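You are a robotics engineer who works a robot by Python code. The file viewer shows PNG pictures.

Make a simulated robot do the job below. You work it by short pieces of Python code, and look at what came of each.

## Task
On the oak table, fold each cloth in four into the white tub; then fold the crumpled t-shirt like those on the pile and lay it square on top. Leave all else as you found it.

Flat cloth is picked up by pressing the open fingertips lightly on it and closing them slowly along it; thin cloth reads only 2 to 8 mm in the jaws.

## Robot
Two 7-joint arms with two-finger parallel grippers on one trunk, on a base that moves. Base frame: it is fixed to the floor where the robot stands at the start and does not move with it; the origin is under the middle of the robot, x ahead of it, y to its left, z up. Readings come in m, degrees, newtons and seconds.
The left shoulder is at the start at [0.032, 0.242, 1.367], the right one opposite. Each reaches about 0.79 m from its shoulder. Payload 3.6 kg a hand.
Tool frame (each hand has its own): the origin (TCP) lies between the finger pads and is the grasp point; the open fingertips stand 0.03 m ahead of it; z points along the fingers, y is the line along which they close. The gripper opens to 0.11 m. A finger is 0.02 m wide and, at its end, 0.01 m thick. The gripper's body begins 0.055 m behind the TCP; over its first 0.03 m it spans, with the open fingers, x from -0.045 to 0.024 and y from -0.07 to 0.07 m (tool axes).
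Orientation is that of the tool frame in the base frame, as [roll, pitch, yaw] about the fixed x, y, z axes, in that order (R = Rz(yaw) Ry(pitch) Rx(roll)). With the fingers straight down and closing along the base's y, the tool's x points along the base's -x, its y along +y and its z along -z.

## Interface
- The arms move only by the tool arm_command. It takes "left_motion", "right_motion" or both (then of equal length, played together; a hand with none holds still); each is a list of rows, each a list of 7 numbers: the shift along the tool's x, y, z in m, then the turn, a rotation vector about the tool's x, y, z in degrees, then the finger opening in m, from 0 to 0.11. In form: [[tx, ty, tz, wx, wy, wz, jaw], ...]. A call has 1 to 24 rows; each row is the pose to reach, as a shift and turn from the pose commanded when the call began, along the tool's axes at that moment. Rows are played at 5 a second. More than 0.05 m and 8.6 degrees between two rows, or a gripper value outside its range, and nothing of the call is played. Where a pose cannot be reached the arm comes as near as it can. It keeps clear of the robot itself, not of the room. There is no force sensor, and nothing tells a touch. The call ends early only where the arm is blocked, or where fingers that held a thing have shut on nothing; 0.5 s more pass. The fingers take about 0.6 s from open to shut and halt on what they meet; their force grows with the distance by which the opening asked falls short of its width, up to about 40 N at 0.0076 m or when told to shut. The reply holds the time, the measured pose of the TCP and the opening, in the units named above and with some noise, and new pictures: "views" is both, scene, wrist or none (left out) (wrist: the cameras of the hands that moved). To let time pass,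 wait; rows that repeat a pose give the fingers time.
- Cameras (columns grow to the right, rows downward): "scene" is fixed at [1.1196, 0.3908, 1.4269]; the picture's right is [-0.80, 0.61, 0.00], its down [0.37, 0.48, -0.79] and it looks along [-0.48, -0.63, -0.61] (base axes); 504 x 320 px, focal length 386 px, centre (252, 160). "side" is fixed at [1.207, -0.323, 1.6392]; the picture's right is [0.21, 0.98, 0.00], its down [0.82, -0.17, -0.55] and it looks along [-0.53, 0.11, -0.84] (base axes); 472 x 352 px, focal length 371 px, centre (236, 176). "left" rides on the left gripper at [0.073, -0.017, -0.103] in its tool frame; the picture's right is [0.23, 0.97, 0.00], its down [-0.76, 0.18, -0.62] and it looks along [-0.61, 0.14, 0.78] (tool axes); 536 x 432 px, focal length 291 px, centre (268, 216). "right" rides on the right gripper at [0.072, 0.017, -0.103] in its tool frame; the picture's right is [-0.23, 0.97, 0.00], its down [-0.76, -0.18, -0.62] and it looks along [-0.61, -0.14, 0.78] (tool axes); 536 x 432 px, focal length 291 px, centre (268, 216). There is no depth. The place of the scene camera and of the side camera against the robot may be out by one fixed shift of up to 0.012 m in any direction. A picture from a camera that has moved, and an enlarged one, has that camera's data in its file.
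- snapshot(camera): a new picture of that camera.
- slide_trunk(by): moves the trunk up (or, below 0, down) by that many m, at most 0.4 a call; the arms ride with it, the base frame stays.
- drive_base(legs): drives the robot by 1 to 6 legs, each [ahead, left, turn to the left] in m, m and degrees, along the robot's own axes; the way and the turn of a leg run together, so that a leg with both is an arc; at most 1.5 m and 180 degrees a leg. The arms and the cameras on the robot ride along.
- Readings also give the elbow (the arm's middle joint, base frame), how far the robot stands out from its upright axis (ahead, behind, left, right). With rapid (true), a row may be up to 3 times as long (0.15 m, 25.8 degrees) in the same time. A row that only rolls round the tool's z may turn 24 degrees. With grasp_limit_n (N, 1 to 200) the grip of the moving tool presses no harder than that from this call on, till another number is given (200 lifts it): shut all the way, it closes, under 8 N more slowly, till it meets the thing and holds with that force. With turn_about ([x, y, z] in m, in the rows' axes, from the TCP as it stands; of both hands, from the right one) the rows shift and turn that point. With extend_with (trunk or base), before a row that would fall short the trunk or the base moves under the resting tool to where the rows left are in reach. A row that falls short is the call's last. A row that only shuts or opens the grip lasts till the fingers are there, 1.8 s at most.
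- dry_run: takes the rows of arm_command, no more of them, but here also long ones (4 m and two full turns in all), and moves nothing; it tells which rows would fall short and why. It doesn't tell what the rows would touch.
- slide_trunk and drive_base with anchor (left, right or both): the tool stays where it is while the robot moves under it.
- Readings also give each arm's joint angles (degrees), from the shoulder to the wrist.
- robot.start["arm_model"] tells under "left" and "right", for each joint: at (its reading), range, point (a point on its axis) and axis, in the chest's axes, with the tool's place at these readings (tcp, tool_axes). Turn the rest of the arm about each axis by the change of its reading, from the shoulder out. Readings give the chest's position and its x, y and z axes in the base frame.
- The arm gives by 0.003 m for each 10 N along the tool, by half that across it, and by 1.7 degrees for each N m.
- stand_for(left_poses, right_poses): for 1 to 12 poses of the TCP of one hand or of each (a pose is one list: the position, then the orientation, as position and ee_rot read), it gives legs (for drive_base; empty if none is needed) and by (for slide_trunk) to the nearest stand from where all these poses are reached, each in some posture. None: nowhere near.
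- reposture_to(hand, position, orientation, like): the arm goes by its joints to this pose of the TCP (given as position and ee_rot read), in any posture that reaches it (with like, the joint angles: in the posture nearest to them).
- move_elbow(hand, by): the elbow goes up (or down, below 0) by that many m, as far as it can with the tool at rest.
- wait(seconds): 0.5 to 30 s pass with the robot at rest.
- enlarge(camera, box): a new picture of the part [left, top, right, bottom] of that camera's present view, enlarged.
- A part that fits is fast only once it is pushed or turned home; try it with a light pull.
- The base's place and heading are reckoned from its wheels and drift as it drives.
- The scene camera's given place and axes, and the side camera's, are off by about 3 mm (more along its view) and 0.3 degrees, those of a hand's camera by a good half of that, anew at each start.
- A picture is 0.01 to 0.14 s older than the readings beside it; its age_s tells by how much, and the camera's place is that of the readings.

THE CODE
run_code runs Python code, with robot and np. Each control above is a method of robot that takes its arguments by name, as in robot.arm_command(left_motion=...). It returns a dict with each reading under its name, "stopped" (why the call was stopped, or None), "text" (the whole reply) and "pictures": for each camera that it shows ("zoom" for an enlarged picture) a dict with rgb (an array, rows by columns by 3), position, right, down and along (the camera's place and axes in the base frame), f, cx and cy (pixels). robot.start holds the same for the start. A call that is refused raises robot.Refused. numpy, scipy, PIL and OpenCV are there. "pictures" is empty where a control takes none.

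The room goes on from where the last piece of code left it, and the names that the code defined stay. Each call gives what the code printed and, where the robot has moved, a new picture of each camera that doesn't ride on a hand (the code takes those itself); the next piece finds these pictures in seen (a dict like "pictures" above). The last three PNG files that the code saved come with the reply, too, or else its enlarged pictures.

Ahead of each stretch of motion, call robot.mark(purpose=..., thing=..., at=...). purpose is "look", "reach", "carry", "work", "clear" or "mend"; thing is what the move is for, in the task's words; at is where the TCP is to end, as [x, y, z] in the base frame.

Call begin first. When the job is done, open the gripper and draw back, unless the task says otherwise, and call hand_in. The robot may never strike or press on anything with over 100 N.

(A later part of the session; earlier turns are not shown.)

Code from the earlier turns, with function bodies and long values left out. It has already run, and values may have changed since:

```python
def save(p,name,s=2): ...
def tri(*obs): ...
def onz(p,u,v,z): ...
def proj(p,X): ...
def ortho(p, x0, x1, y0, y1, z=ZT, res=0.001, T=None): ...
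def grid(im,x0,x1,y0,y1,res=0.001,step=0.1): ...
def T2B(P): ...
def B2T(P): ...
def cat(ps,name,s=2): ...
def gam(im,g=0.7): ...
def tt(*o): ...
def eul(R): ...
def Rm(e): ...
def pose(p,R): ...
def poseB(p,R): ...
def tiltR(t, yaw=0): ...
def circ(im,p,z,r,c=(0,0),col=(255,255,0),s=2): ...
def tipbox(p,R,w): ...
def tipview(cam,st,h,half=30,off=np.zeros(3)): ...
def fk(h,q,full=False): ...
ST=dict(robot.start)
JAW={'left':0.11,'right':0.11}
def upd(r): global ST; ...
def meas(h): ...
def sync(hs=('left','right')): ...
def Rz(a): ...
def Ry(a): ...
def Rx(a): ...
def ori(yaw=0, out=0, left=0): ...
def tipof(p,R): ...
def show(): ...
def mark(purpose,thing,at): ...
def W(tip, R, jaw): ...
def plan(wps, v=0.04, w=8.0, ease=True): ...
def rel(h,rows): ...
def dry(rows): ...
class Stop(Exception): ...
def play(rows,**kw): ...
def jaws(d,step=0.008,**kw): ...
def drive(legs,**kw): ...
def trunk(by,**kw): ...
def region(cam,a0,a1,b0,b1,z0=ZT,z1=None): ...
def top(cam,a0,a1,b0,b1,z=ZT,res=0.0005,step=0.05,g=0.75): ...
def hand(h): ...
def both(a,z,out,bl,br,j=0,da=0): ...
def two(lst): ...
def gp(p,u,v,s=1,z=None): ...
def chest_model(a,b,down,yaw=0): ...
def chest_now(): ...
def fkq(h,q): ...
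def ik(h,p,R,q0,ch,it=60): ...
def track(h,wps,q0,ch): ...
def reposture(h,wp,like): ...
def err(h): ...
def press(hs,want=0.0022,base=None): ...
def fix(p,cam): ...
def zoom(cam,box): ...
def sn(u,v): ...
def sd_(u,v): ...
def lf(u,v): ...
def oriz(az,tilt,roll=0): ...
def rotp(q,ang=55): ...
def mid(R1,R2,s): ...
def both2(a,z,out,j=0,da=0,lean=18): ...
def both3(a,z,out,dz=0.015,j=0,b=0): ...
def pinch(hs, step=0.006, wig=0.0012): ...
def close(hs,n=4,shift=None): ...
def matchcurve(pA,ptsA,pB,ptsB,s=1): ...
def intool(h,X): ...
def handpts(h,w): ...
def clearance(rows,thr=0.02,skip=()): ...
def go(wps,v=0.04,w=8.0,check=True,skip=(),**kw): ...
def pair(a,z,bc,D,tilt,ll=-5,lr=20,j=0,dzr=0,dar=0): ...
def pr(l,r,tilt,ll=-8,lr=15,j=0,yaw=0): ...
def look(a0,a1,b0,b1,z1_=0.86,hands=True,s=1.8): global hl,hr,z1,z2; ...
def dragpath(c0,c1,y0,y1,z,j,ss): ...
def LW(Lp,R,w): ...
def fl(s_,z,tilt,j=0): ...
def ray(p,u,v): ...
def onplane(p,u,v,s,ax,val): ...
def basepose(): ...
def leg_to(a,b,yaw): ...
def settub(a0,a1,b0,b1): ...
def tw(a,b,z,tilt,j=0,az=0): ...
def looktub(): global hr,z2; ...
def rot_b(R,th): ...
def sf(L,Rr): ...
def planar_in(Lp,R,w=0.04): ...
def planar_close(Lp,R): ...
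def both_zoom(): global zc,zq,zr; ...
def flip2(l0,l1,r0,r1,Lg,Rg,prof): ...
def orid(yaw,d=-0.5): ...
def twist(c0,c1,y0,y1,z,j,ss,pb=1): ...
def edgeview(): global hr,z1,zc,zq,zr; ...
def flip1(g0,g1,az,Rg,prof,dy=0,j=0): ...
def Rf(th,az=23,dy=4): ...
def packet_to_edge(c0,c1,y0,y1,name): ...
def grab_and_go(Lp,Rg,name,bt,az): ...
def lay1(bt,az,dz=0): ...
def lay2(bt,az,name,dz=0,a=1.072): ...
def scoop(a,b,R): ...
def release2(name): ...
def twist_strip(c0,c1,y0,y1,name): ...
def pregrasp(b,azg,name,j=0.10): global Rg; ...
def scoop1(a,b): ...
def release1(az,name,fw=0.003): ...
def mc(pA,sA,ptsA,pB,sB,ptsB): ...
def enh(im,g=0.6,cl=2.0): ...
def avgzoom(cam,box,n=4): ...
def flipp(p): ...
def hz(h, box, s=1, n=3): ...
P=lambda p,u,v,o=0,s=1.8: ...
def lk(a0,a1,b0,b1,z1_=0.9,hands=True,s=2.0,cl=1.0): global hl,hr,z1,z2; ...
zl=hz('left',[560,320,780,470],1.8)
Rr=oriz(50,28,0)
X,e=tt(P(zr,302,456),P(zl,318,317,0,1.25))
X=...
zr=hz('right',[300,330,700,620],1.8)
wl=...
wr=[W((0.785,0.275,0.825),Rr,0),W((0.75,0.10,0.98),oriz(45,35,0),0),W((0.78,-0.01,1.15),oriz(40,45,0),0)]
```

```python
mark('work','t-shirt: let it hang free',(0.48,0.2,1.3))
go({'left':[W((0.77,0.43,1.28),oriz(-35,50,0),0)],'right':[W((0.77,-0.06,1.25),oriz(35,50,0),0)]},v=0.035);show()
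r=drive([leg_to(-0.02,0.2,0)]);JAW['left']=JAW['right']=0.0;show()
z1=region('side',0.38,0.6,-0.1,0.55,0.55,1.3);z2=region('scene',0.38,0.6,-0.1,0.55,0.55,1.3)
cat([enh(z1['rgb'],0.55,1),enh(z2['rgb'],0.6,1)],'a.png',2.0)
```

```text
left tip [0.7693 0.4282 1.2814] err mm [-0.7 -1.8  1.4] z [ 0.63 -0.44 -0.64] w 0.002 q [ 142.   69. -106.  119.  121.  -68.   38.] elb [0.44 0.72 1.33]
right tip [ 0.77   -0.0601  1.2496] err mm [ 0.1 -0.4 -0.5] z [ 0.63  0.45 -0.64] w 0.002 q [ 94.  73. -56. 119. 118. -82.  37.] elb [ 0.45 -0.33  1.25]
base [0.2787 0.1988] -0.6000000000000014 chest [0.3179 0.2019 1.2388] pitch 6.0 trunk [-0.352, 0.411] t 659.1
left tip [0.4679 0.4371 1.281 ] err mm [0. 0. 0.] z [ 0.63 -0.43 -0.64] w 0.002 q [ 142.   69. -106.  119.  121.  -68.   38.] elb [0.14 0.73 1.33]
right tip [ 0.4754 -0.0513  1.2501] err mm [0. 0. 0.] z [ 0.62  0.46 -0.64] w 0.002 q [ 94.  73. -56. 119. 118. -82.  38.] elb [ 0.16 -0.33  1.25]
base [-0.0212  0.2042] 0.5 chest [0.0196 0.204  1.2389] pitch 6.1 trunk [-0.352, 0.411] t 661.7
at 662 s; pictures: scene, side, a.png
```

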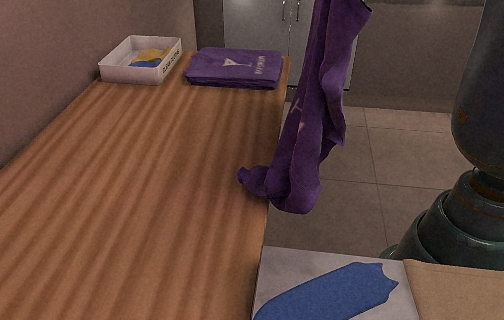

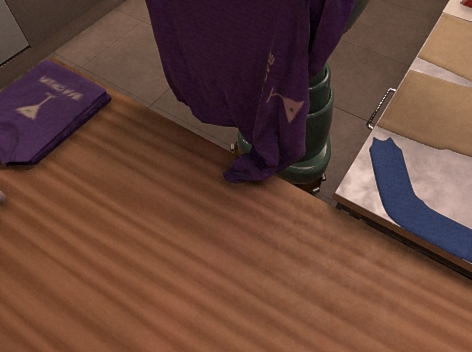

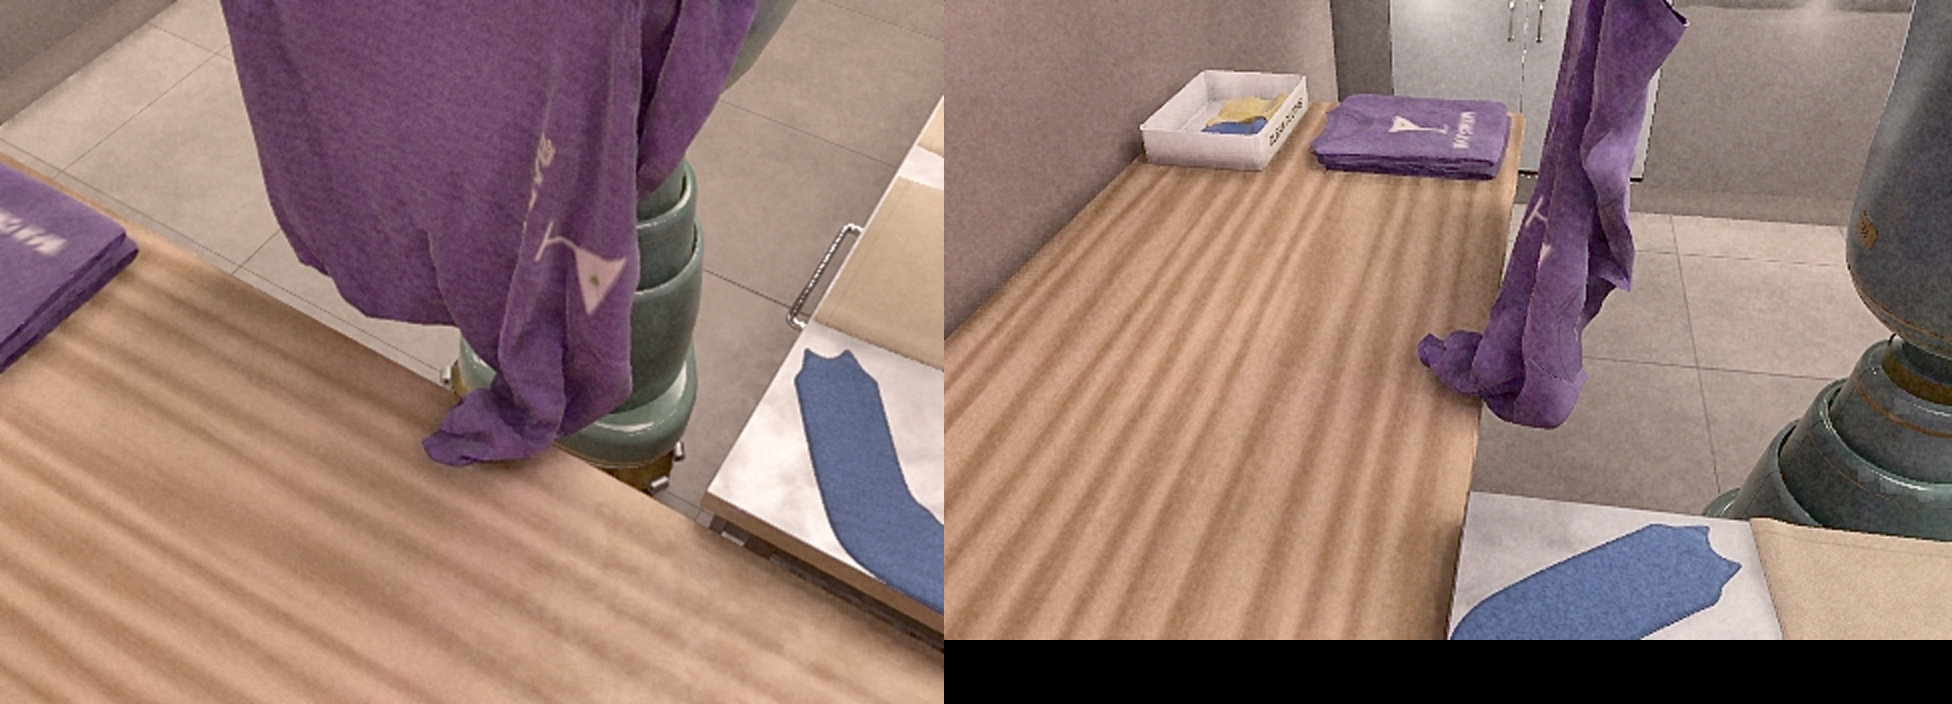

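```python
r=drive([[-0.09,0,0]]);JAW['left']=JAW['right']=0.0;show()
z1=region('side',0.3,0.5,-0.1,0.55,0.45,1.2);z2=region('scene',0.3,0.5,-0.1,0.55,0.45,1.2)
cat([enh(z1['rgb'],0.55,1),enh(z2['rgb'],0.6,1)],'a.png',2.0)
hr=flipp(hand('right'));hl=flipp(hand('left'))
cat([gam(hl['rgb'],0.7),gam(hr['rgb'],0.6)],'b.png',1.8)
print(r['text'][-900:])
```

```text
left tip [0.3729 0.4354 1.2844] err mm [0. 0. 0.] z [ 0.64 -0.43 -0.64] w 0.002 q [ 142.   68. -106.  119.  121.  -68.   38.] elb [0.05 0.73 1.33]
right tip [ 0.3805 -0.0518  1.253 ] err mm [0. 0. 0.] z [ 0.62  0.46 -0.64] w 0.002 q [ 94.  73. -56. 119. 118. -82.  37.] elb [ 0.07 -0.33  1.25]
base [-0.1106  0.2021] 0.5 chest [-0.0748  0.2031  1.2393] pitch 5.8 trunk [-0.352, 0.411] t 665.5
time: 665.5
left_position: [0.5672, 0.0668, 1.3036]
left_ee_rot: [179.6, 50.2, 100.5]
left_width: 0.002
left_joint angles: [142.4, 68.5, -106.2, 118.8, 121.2, -68.0, 37.9]
left_elbow: [0.546, 0.4809, 1.3329]
right_position: [0.2096, -0.3022, 1.2721]
right_ee_rot: [179.7, 50.4, 171.0]
right_width: 0.002
right_joint angles: [94.2, 73.3, -56.1, 119.4, 118.3, -81.6, 37.3]
right_elbow: [-0.1841, -0.2809, 1.2499]
trunk travel left (down, up): [-0.352, 0.411]
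robot x, y, heading: [0.0647, 0.2211, -44.5]
stands out: [0.5, 0.31, 0.59, 0.61]
chest position: [0.0907, 0.1965, 1.2393]
chest axes: [[0.7113, -0.6955, -0.1012], [0.6991, 0.715, 0.0], [0.0723, -0.0707, 0.9949]]
at 667 s; pictures: scene, side, a.png, b.png
```

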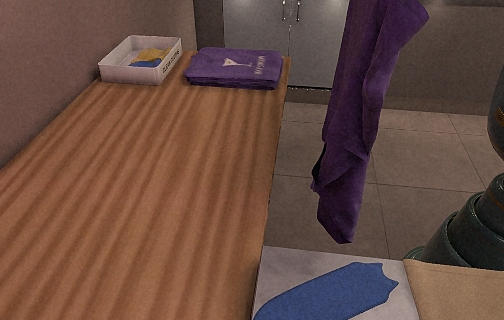

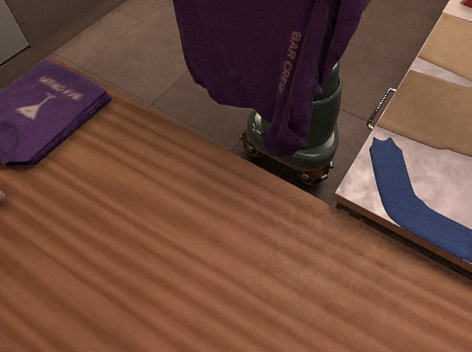

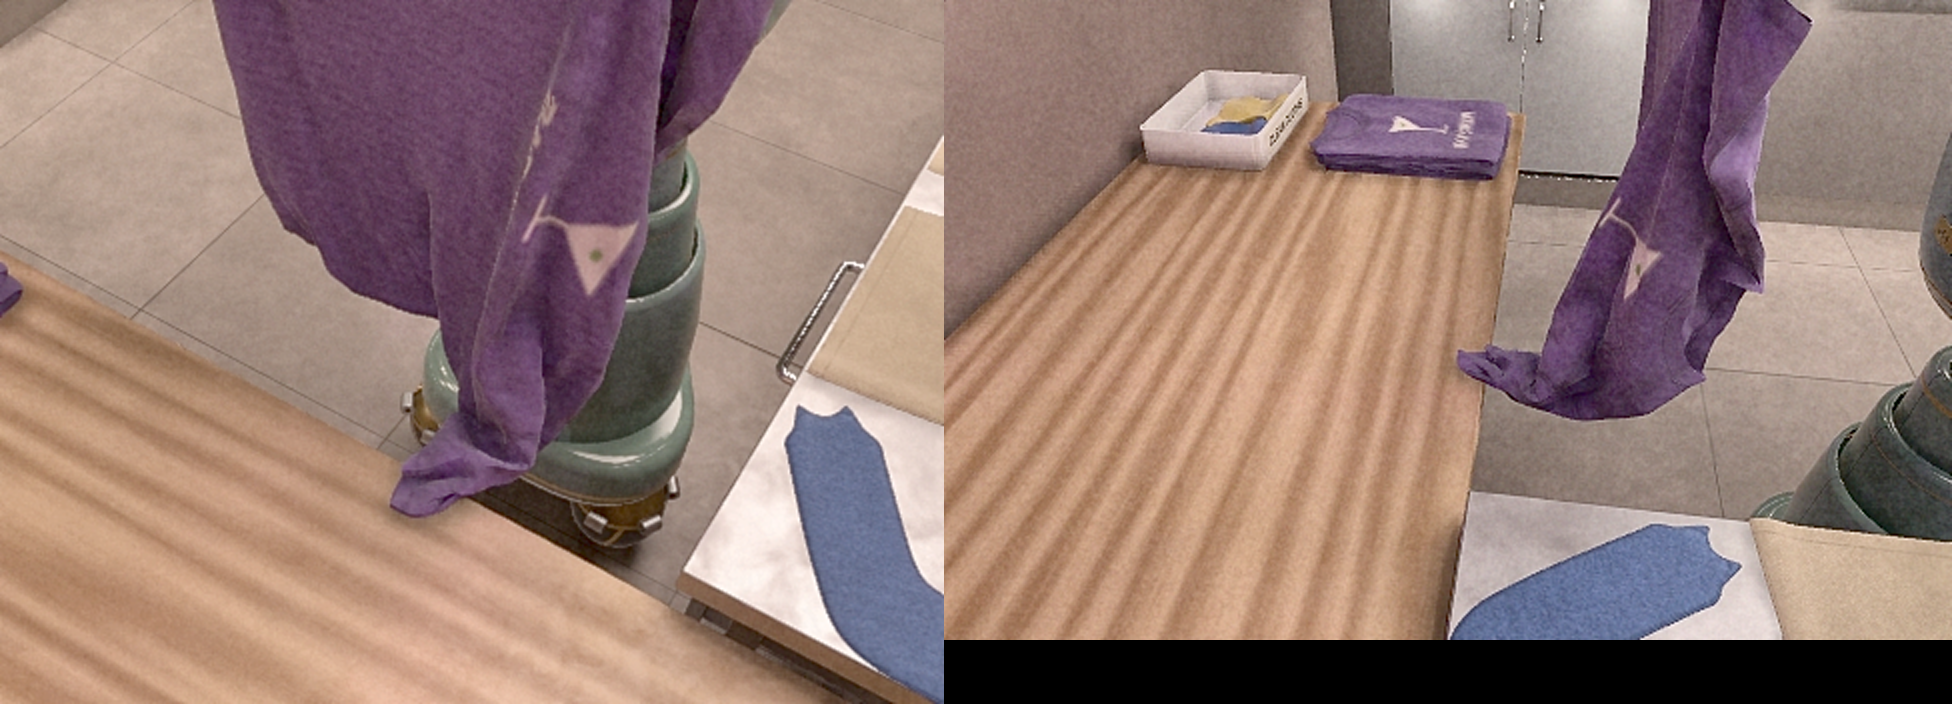

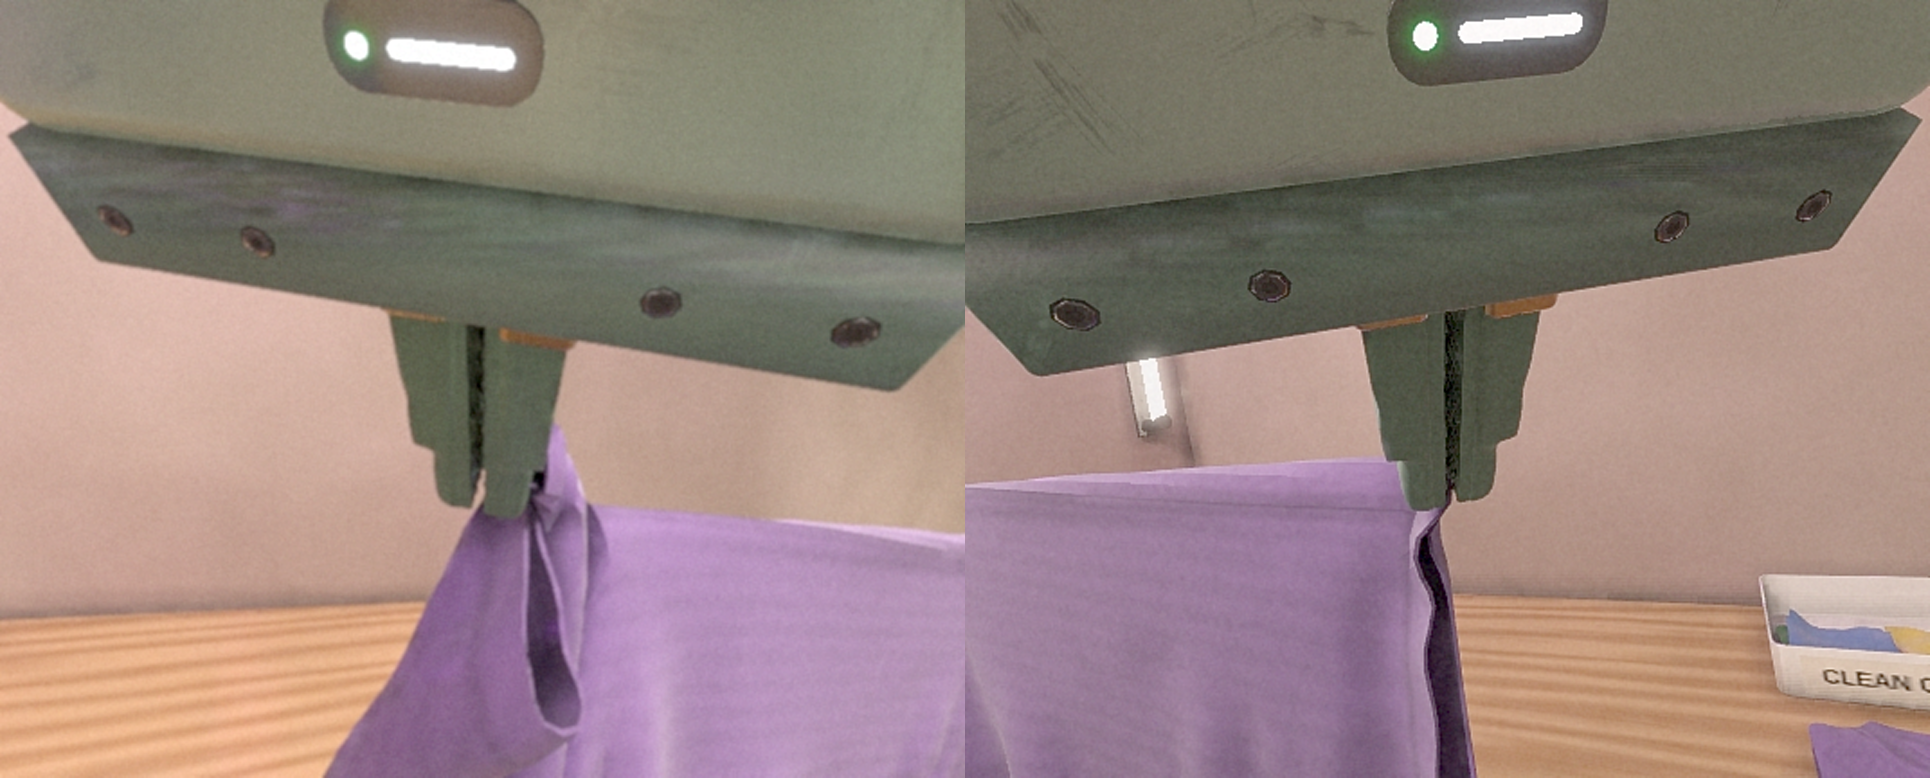

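```python
z1=avgzoom('side',[160,0,380,170],2);z2=avgzoom('scene',[270,0,470,250],2)
cat([enh(z1['rgb'],0.5,1.5),enh(z2['rgb'],0.5,1.5)],'a.png',2.0)
for nm,uv in [('hem low corner',(195,80)),('low',(222,105)),('armpit',(262,118)),('sleeve',(283,157))]:
    print(nm,onplane(seen['side'],*uv,1,0,0.385))
```

```text
hem low corner [0.385  0.0103 0.7989]
low [0.385  0.1144 0.743 ]
armpit [0.385  0.266  0.7719]
sleeve [0.385  0.3572 0.6347]
at 671 s; pictures: a.png
```

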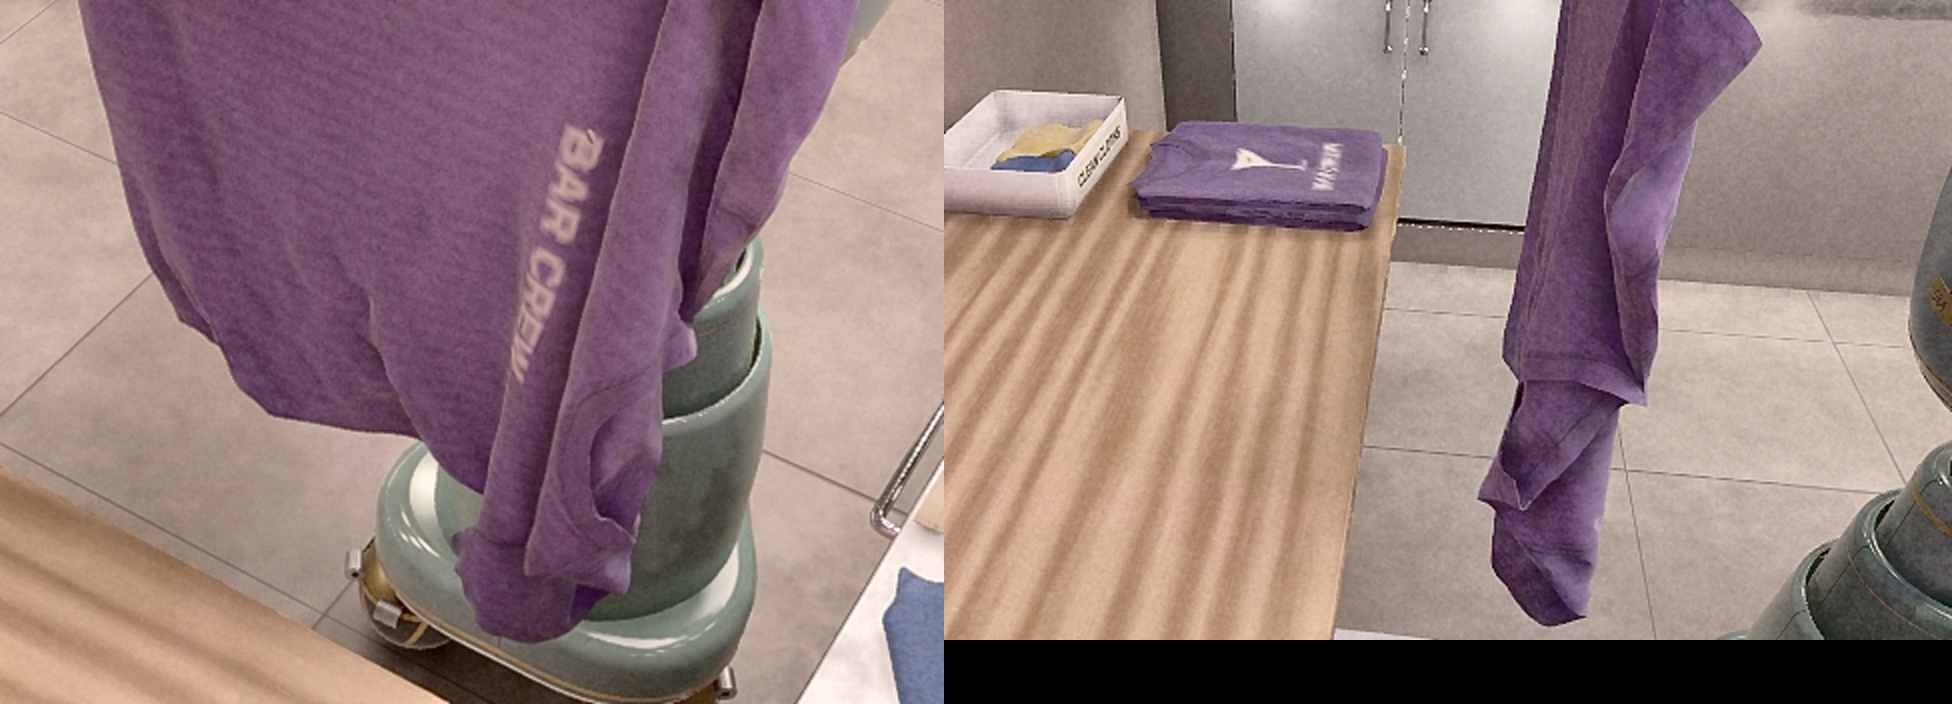

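```python
mark('work','t-shirt: draw it flat onto the table',(1.02,0.16,0.86))
go({'left':[W((0.42,0.44,1.0),oriz(-25,35,0),0)],'right':[W((0.41,-0.052,0.98),oriz(25,35,0),0)]},v=0.04)
r=drive([leg_to(0.33,0.16,0)]);JAW['left']=JAW['right']=0.0;show()
lk(0.5,0.95,-0.12,0.55,1.0)
```

```text
left tip [0.8668 0.3971 0.9988] err mm [0. 0. 0.] z [ 0.52 -0.25 -0.82] w 0.002 q [ 112.   58. -120.  115.   79.  -49.   56.] elb [0.57 0.66 1.27]
right tip [ 0.8554 -0.093   0.9783] err mm [0. 0. 0.] z [ 0.52  0.25 -0.82] w 0.002 q [ 68.  66. -71. 117.  78. -68.  49.] elb [ 0.54 -0.35  1.17]
base [0.3347 0.1649] 0.3999999999999986 chest [0.372  0.1621 1.2383] pitch 6.1 trunk [-0.352, 0.411] t 678.8
at 680 s; pictures: scene, side, a.png, b.png
```

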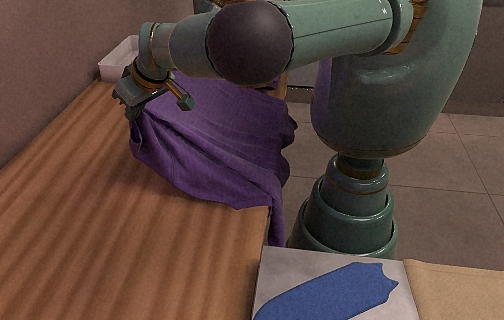

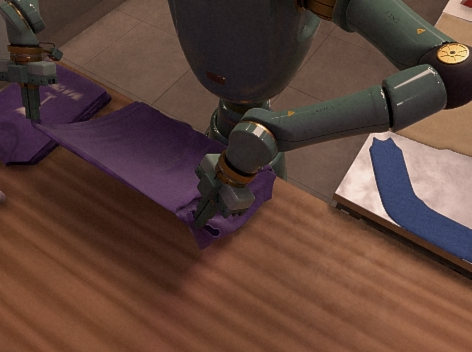

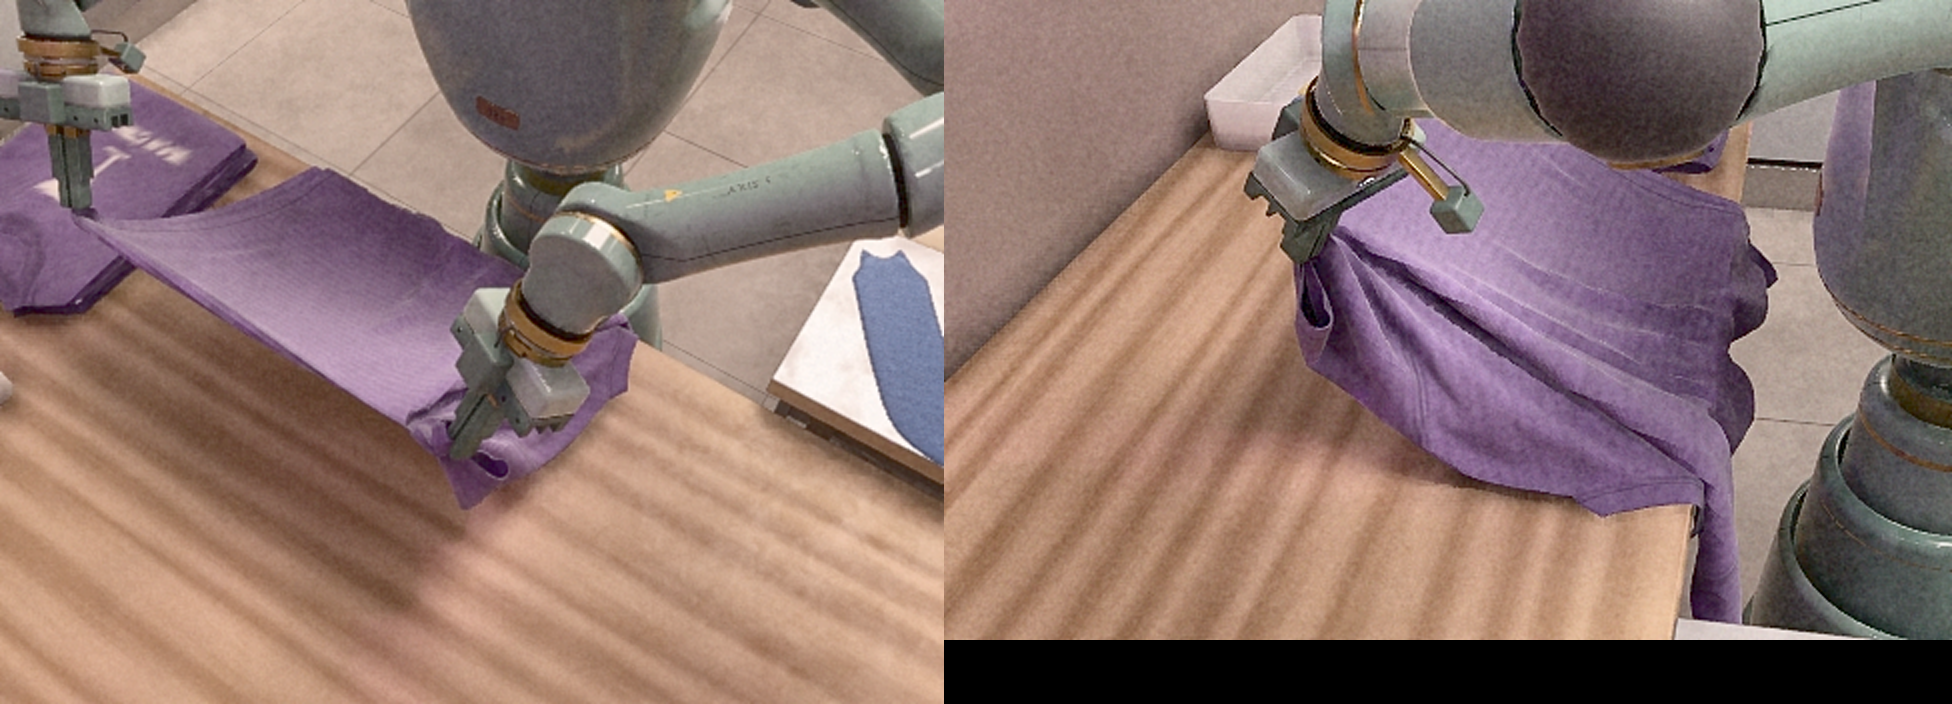

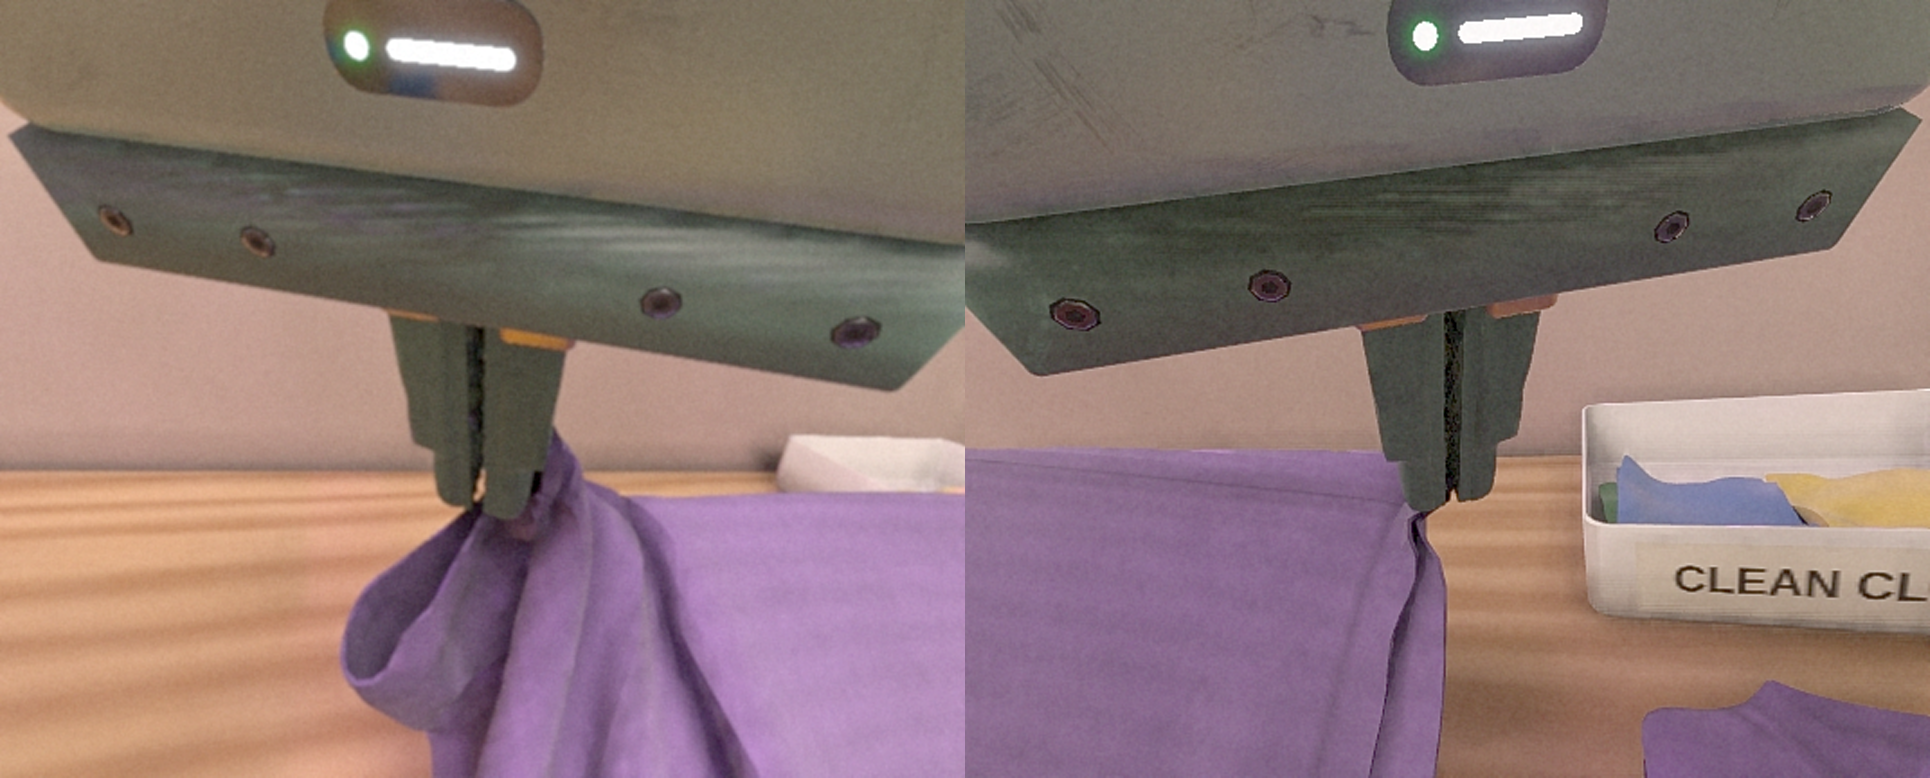

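```python
wl=[W((1.02,0.41,0.91),oriz(-15,42,0),0),W((1.15,0.42,0.835),oriz(-5,48,0),0)]
wr=[W((0.98,-0.075,0.90),oriz(12,36,0),0),W((1.09,-0.062,0.825),oriz(4,38,0),0)]
track('left',wl,np.array(ST['left_joint angles']),chest_now());track('right',wr,np.array(ST['right_joint angles']),chest_now())
go({'left':wl,'right':wr},v=0.03);show()
lk(0.5,1.2,-0.12,0.6,0.85)
cat([top('side',0.5,1.2,-0.15,0.65,z=0.805,res=0.001,step=0.1,g=0.55),top('scene',0.5,1.2,-0.15,0.65,z=0.805,res=0.001,step=0.1,g=0.55)],'c.png',1.2)
```

```text
[1.02 0.41 0.91] [  93.   36. -118.   73.   71.  -28.   54.] err 0.000 elb [0.65 0.57 1.21]
   [1.15  0.42  0.835] [ 69.   6. -91.   7. 110. -22. -10.] err 0.081 elb [0.67 0.45 1.1 ]
   [ 0.98  -0.075  0.9  ] [ 66.  42. -73.  83.  65. -62.  52.] err 0.000 elb [ 0.62 -0.26  1.12]
   [ 1.09  -0.062  0.825] [ 72.   2. -84.   5.  92. -34.   8.] err 0.012 elb [ 0.68 -0.09  1.11]
clearance {('right', 'tubN'): (0.009, 10), ('right', 'tubL'): (0.007, 10)}
left hand would fall short: row 10, 11 (row 10: the arm is stretched; short by 0.022 m and 2.0 degrees; the last pose is in reach with the trunk moved by -0.15 m; with extend_with the robot looks for a place from which the rows are in reach)
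right hand would fall short: row 11 (row 11: the arm is stretched; short by 0.007 m and 0.0 degrees; the last pose is in reach with the trunk moved by -0.1 m; with extend_with the robot looks for a place from which the rows are in reach)
Traceback (most recent call last):
  File "code227", line 5, in <module>
    go({'left':wl,'right':wr},v=0.03);show()
    ~~^^^^^^^^^^^^^^^^^^^^^^^^^^^^^^^
  File "code89", line 38, in go
    if 'every row is in reach' not in t: print(t);raise Stop('dry run')
                                                  ^^^^^^^^^^^^^^^^^^^^^
Stop: dry run
at 680 s; pictures: scene, side
```

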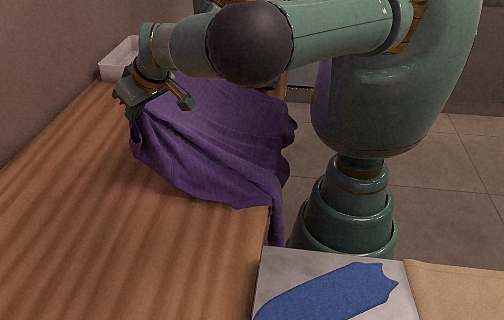

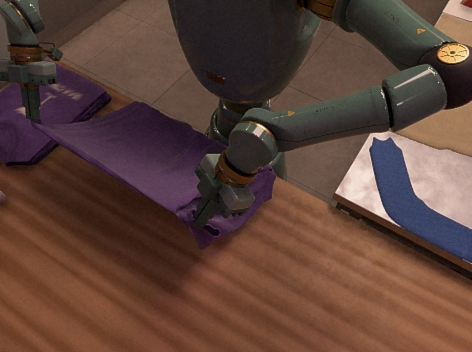

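```python
for uv in [(313,100),(315,120),(325,142),(340,152),(318,70),(320,175),(300,215),(290,245)]:
    print(uv,onplane(seen['scene'],*uv,1,1,0.165))
for dn in (0.128,0.2,0.25,0.28):
    ch=chest_model(0.3347,0.1649,dn);print(dn,ch[0])
    track('left',[W((1.15,0.42,0.835),oriz(-5,48,0),0),W((1.13,0.42,0.835),oriz(-5,55,0),0),W((1.08,0.42,0.802),oriz(-5,25,0),0)],np.array(ST['left_joint angles']),ch)
```

```text
(313, 100) [0.478  0.165  0.9412]
(315, 120) [0.467  0.165  0.8815]
(325, 142) [0.4326 0.165  0.8128]
(340, 152) [0.3874 0.165  0.7828]
(318, 70) [0.4738 0.165  1.0246]
(320, 175) [0.4337 0.165  0.6934]
(300, 215) [0.4798 0.165  0.5188]
(290, 245) [0.5033 0.165  0.3668]
0.128 [0.3707 0.1649 1.2392]
   [1.15  0.42  0.835] [ 69.   8. -88.  15.  97. -21.  -0.] err 0.085 elb [0.67 0.38 1.1 ]
   [1.13  0.42  0.835] [  71.   10. -101.   16.   97.   -8.    6.] err 0.026 elb [0.67 0.41 1.09]
   [1.08  0.42  0.802] [ 72.   3. -91.   2. 110. -50.   5.] err 0.066 elb [0.67 0.45 1.11]
0.2 [0.3844 0.1649 1.1672]
   [1.15  0.42  0.835] [ 80.   5. -92.   4. 110. -29.  -5.] err 0.021 elb [0.7  0.44 1.07]
   [1.13  0.42  0.835] [ 78.   4. -87.   2. 114. -19. -20.] err 0.017 elb [0.7  0.4  1.06]
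   [1.08  0.42  0.802] [ 83.   9. -94.  14. 108. -57.  16.] err 0.004 elb [0.71 0.41 1.08]
0.25 [0.3938 0.1649 1.1172]
   [1.15  0.42  0.835] [  93.   19. -109.   35.   93.  -30.   31.] err 0.000 elb [0.71 0.48 1.06]
   [1.13  0.42  0.835] [  96.   27. -117.   55.   53.  -23.   74.] err 0.000 elb [0.7  0.52 1.08]
   [1.08  0.42  0.802] [  98.   18. -120.   39.  121.  -53.   29.] err 0.000 elb [0.72 0.48 1.09]
0.28 [0.3995 0.1649 1.0872]
   [1.15  0.42  0.835] [  98.   23. -110.   44.   88.  -33.   40.] err 0.000 elb [0.72 0.5  1.06]
   [1.13  0.42  0.835] [ 101.   30. -116.   61.   55.  -28.   73.] err 0.000 elb [0.7  0.54 1.07]
   [1.08  0.42  0.802] [ 104.   22. -120.   46.  119.  -55.   34.] err 0.000 elb [0.72 0.5  1.08]
at 680 s; pictures: none, as the robot has not moved
```

```python
go({'left':[W((1.01,0.41,0.99),oriz(-15,42,0),0)],'right':[W((0.97,-0.075,0.985),oriz(10,34,0),0)]},v=0.03)
trunk(-0.125);JAW['left']=JAW['right']=0.0;show()
go({'left':[W((1.15,0.43,0.832),oriz(-5,48,0),0)],'right':[W((1.085,-0.052,0.825),oriz(0,32,0),0)]},v=0.025);show()
lk(0.5,1.2,-0.12,0.6,0.85)
cat([top('side',0.5,1.2,-0.15,0.65,z=0.805,res=0.001,step=0.1,g=0.55),top('scene',0.5,1.2,-0.15,0.65,z=0.805,res=0.001,step=0.1,g=0.55)],'c.png',1.2)
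```

```text
left tip [1.0096 0.41   0.8661] err mm [0. 0. 0.] z [ 0.64 -0.18 -0.75] w 0.002 q [ 81.  50. -74.  95.  71. -63.  53.] elb [0.64 0.63 1.04]
right tip [ 0.97   -0.0746  0.862 ] err mm [0. 0. 0.] z [ 0.55  0.1  -0.83] w 0.002 q [ 69.  47. -57. 103.  75. -89.  64.] elb [ 0.64 -0.29  1.  ]
base [0.3345 0.1649] 0.3999999999999986 chest [0.4127 0.1626 1.1142] pitch 12.7 trunk [-0.227, 0.536] t 683.2
left tip [1.1496 0.4305 0.8316] err mm [-0.4  0.4 -0.4] z [ 0.74 -0.06 -0.67] w 0.002 q [ 82.  25. -72.  48.  64. -45.  36.] elb [0.71 0.51 1.02]
right tip [ 1.0851 -0.0519  0.8243] err mm [ 0.1  0.2 -0.7] z [ 0.53 -0.   -0.85] w 0.002 q [ 77.  24. -59.  63.  66. -82.  57.] elb [ 0.71 -0.18  1.  ]
base [0.3345 0.165 ] 0.3999999999999986 chest [0.4132 0.1626 1.114 ] pitch 12.7 trunk [-0.227, 0.536] t 685.1
at 686 s; pictures: scene, side, a.png, b.png, c.png
```

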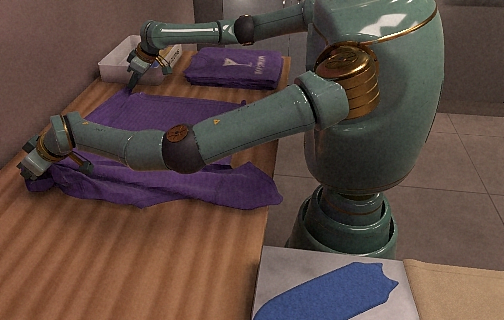

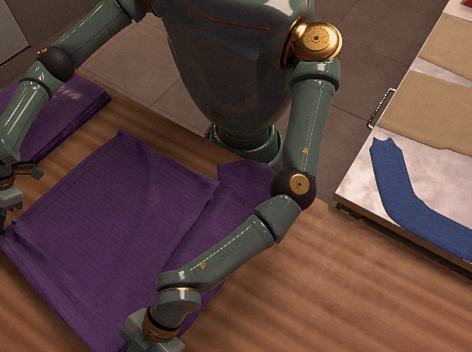

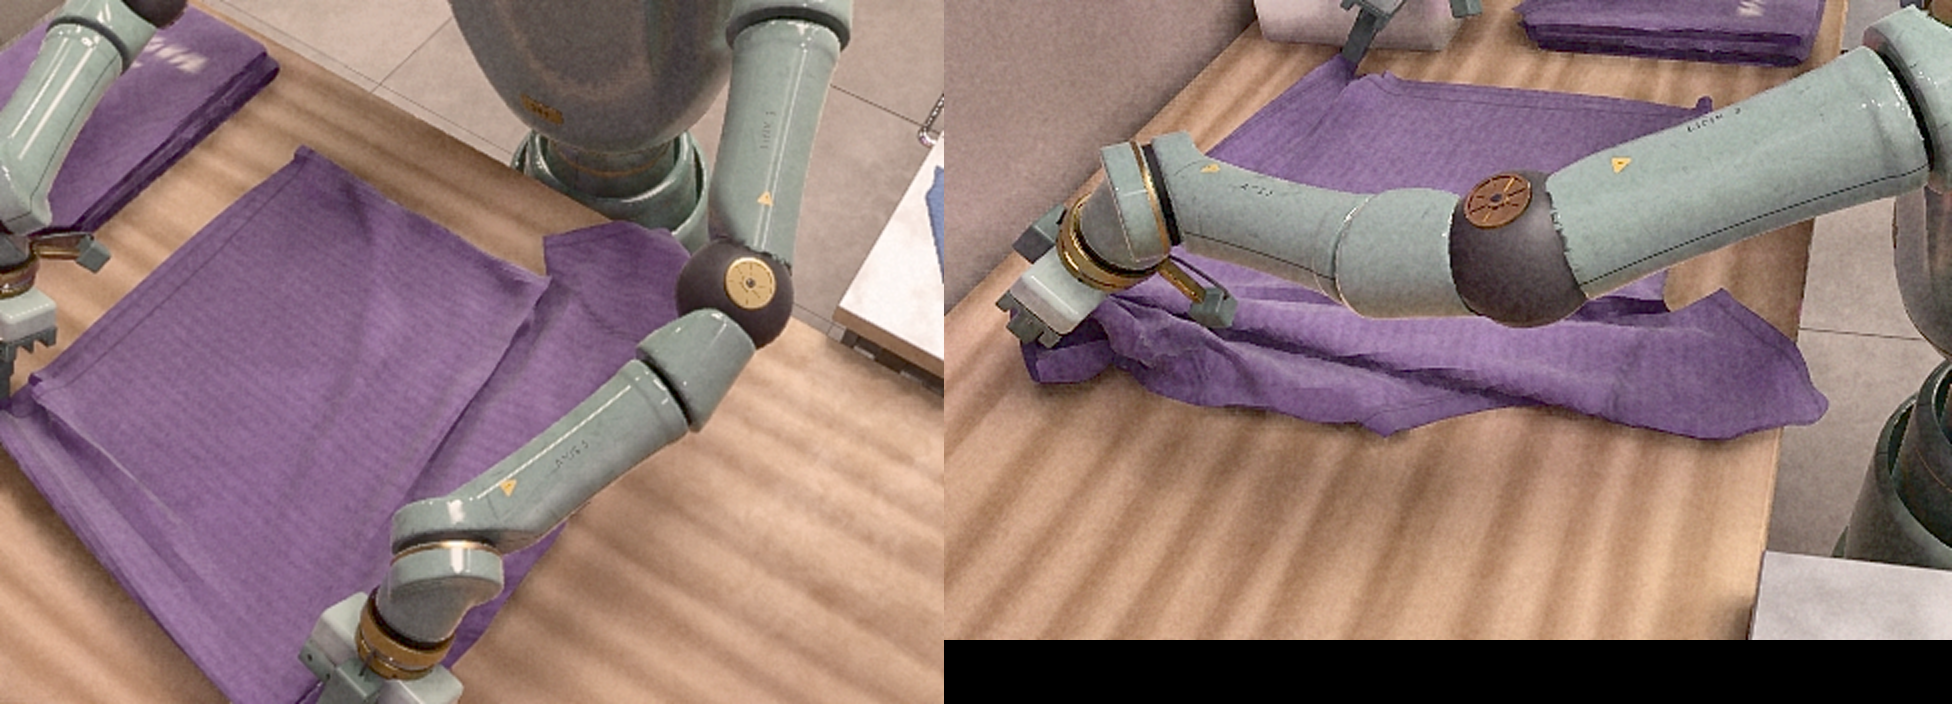

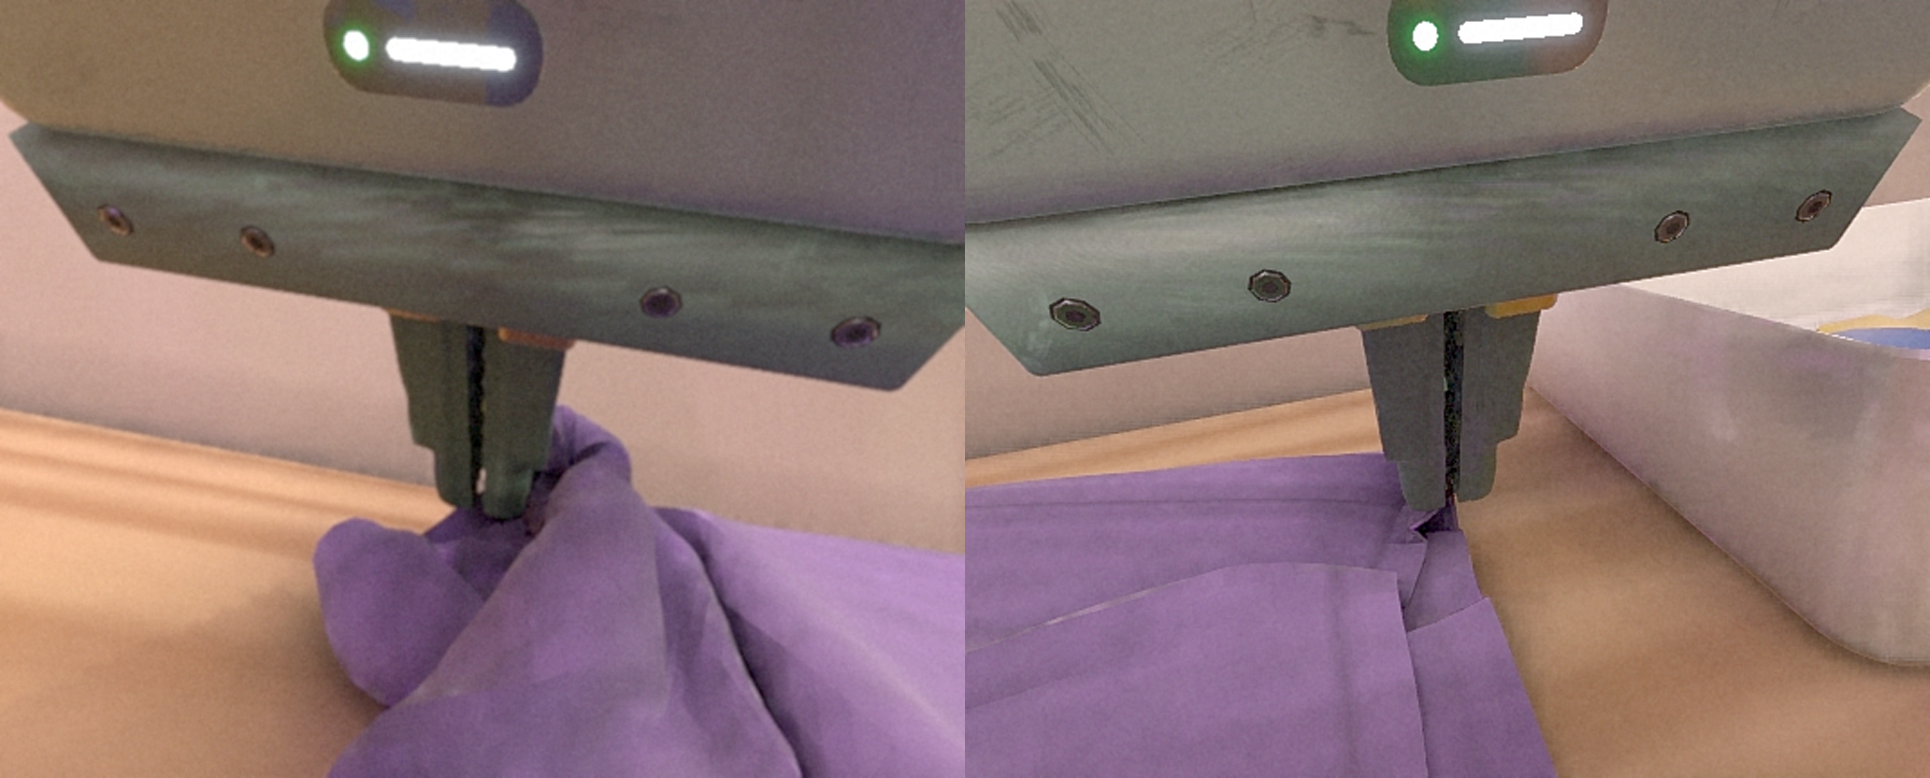

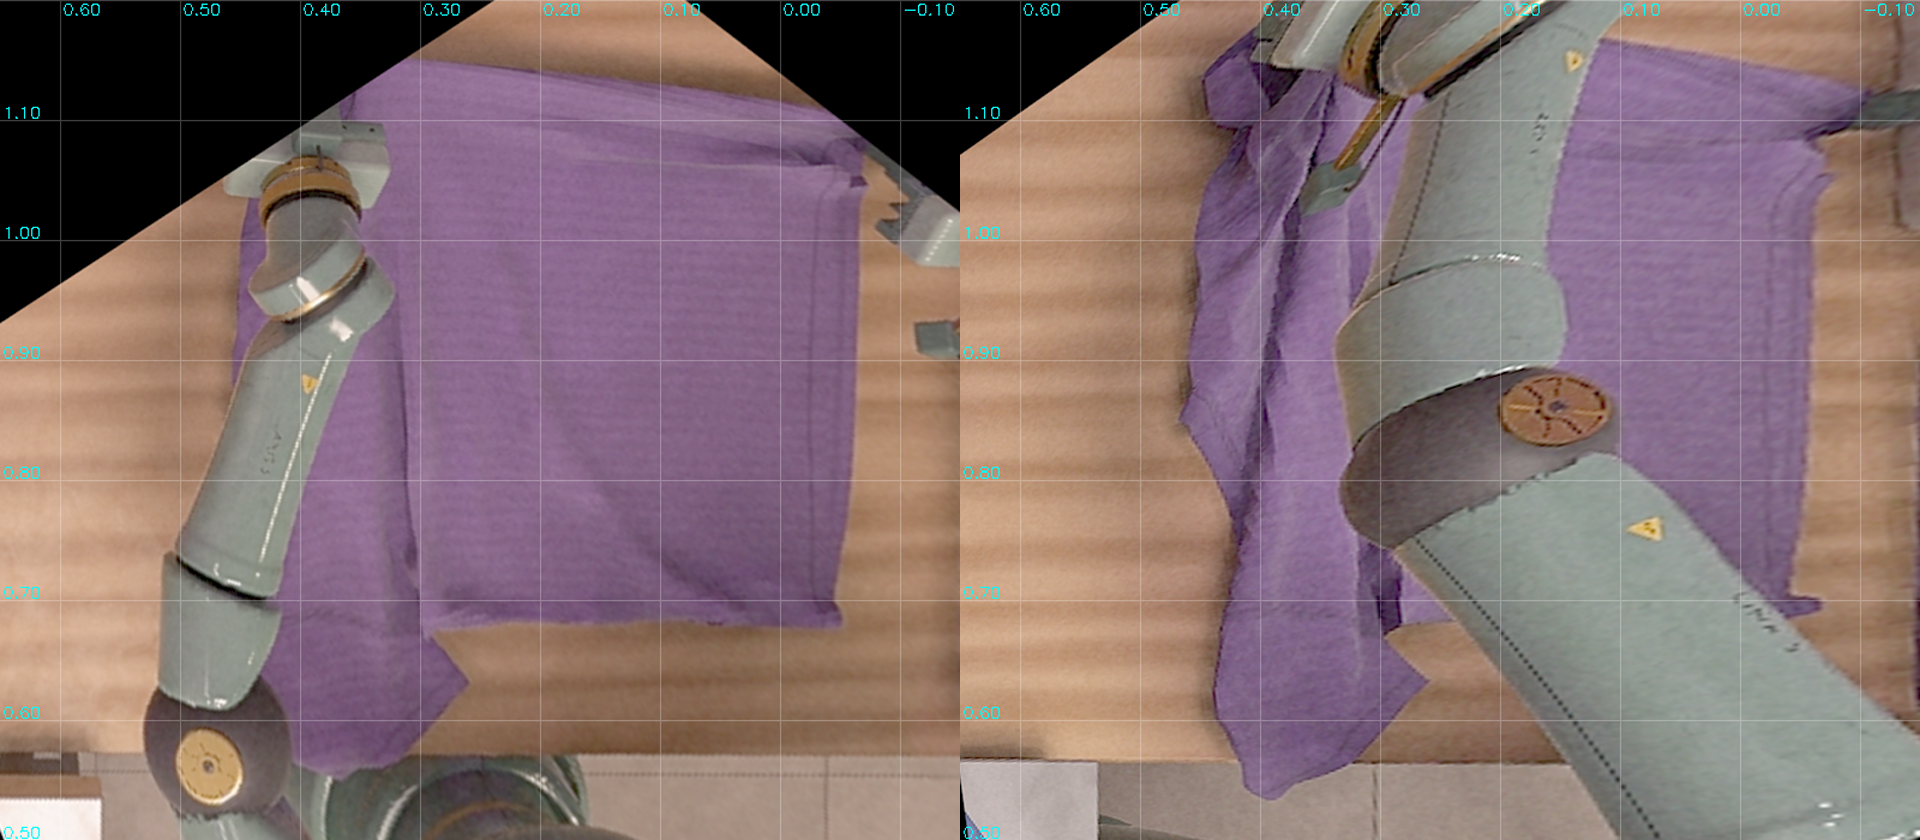

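```python
mark('reach','t-shirt: shoulder',(0.86,0.54,0.96))
go({'left':[W((1.15,0.43,0.832),oriz(-5,48,0),0.03),W((1.12,0.445,0.88),oriz(-12,42,-8),0.05),W((0.86,0.54,0.92),ori(-85,10,-10),0.06)]},v=[0.02,0.025,0.04]);show()
lk(0.52,1.2,0.25,0.55,0.85)
cat([top('side',0.5,1.2,0.2,0.65,z=0.808,res=0.0007,step=0.1,g=0.55),top('scene',0.5,1.2,0.2,0.65,z=0.808,res=0.0007,step=0.1,g=0.55)],'c.png',1.0)
```

```text
left tip [0.8597 0.54   0.9184] err mm [-0.5 -0.1 -1.6] z [ 0.18 -0.17 -0.97] w 0.0601 q [  92.   71.  -73.  101.  123. -101.  -23.] elb [0.56 0.69 1.09]
right tip [ 1.0851 -0.0526  0.8228] err mm [ 0.2 -0.3 -2.1] z [ 0.53 -0.01 -0.85] w 0.002 q [ 77.  24. -59.  63.  66. -82.  57.] elb [ 0.71 -0.18  1.  ]
base [0.3346 0.1649] 0.3999999999999986 chest [0.414  0.1627 1.1133] pitch 12.8 trunk [-0.227, 0.536] t 689.2
at 689 s; pictures: scene, side, a.png, b.png, c.png
```

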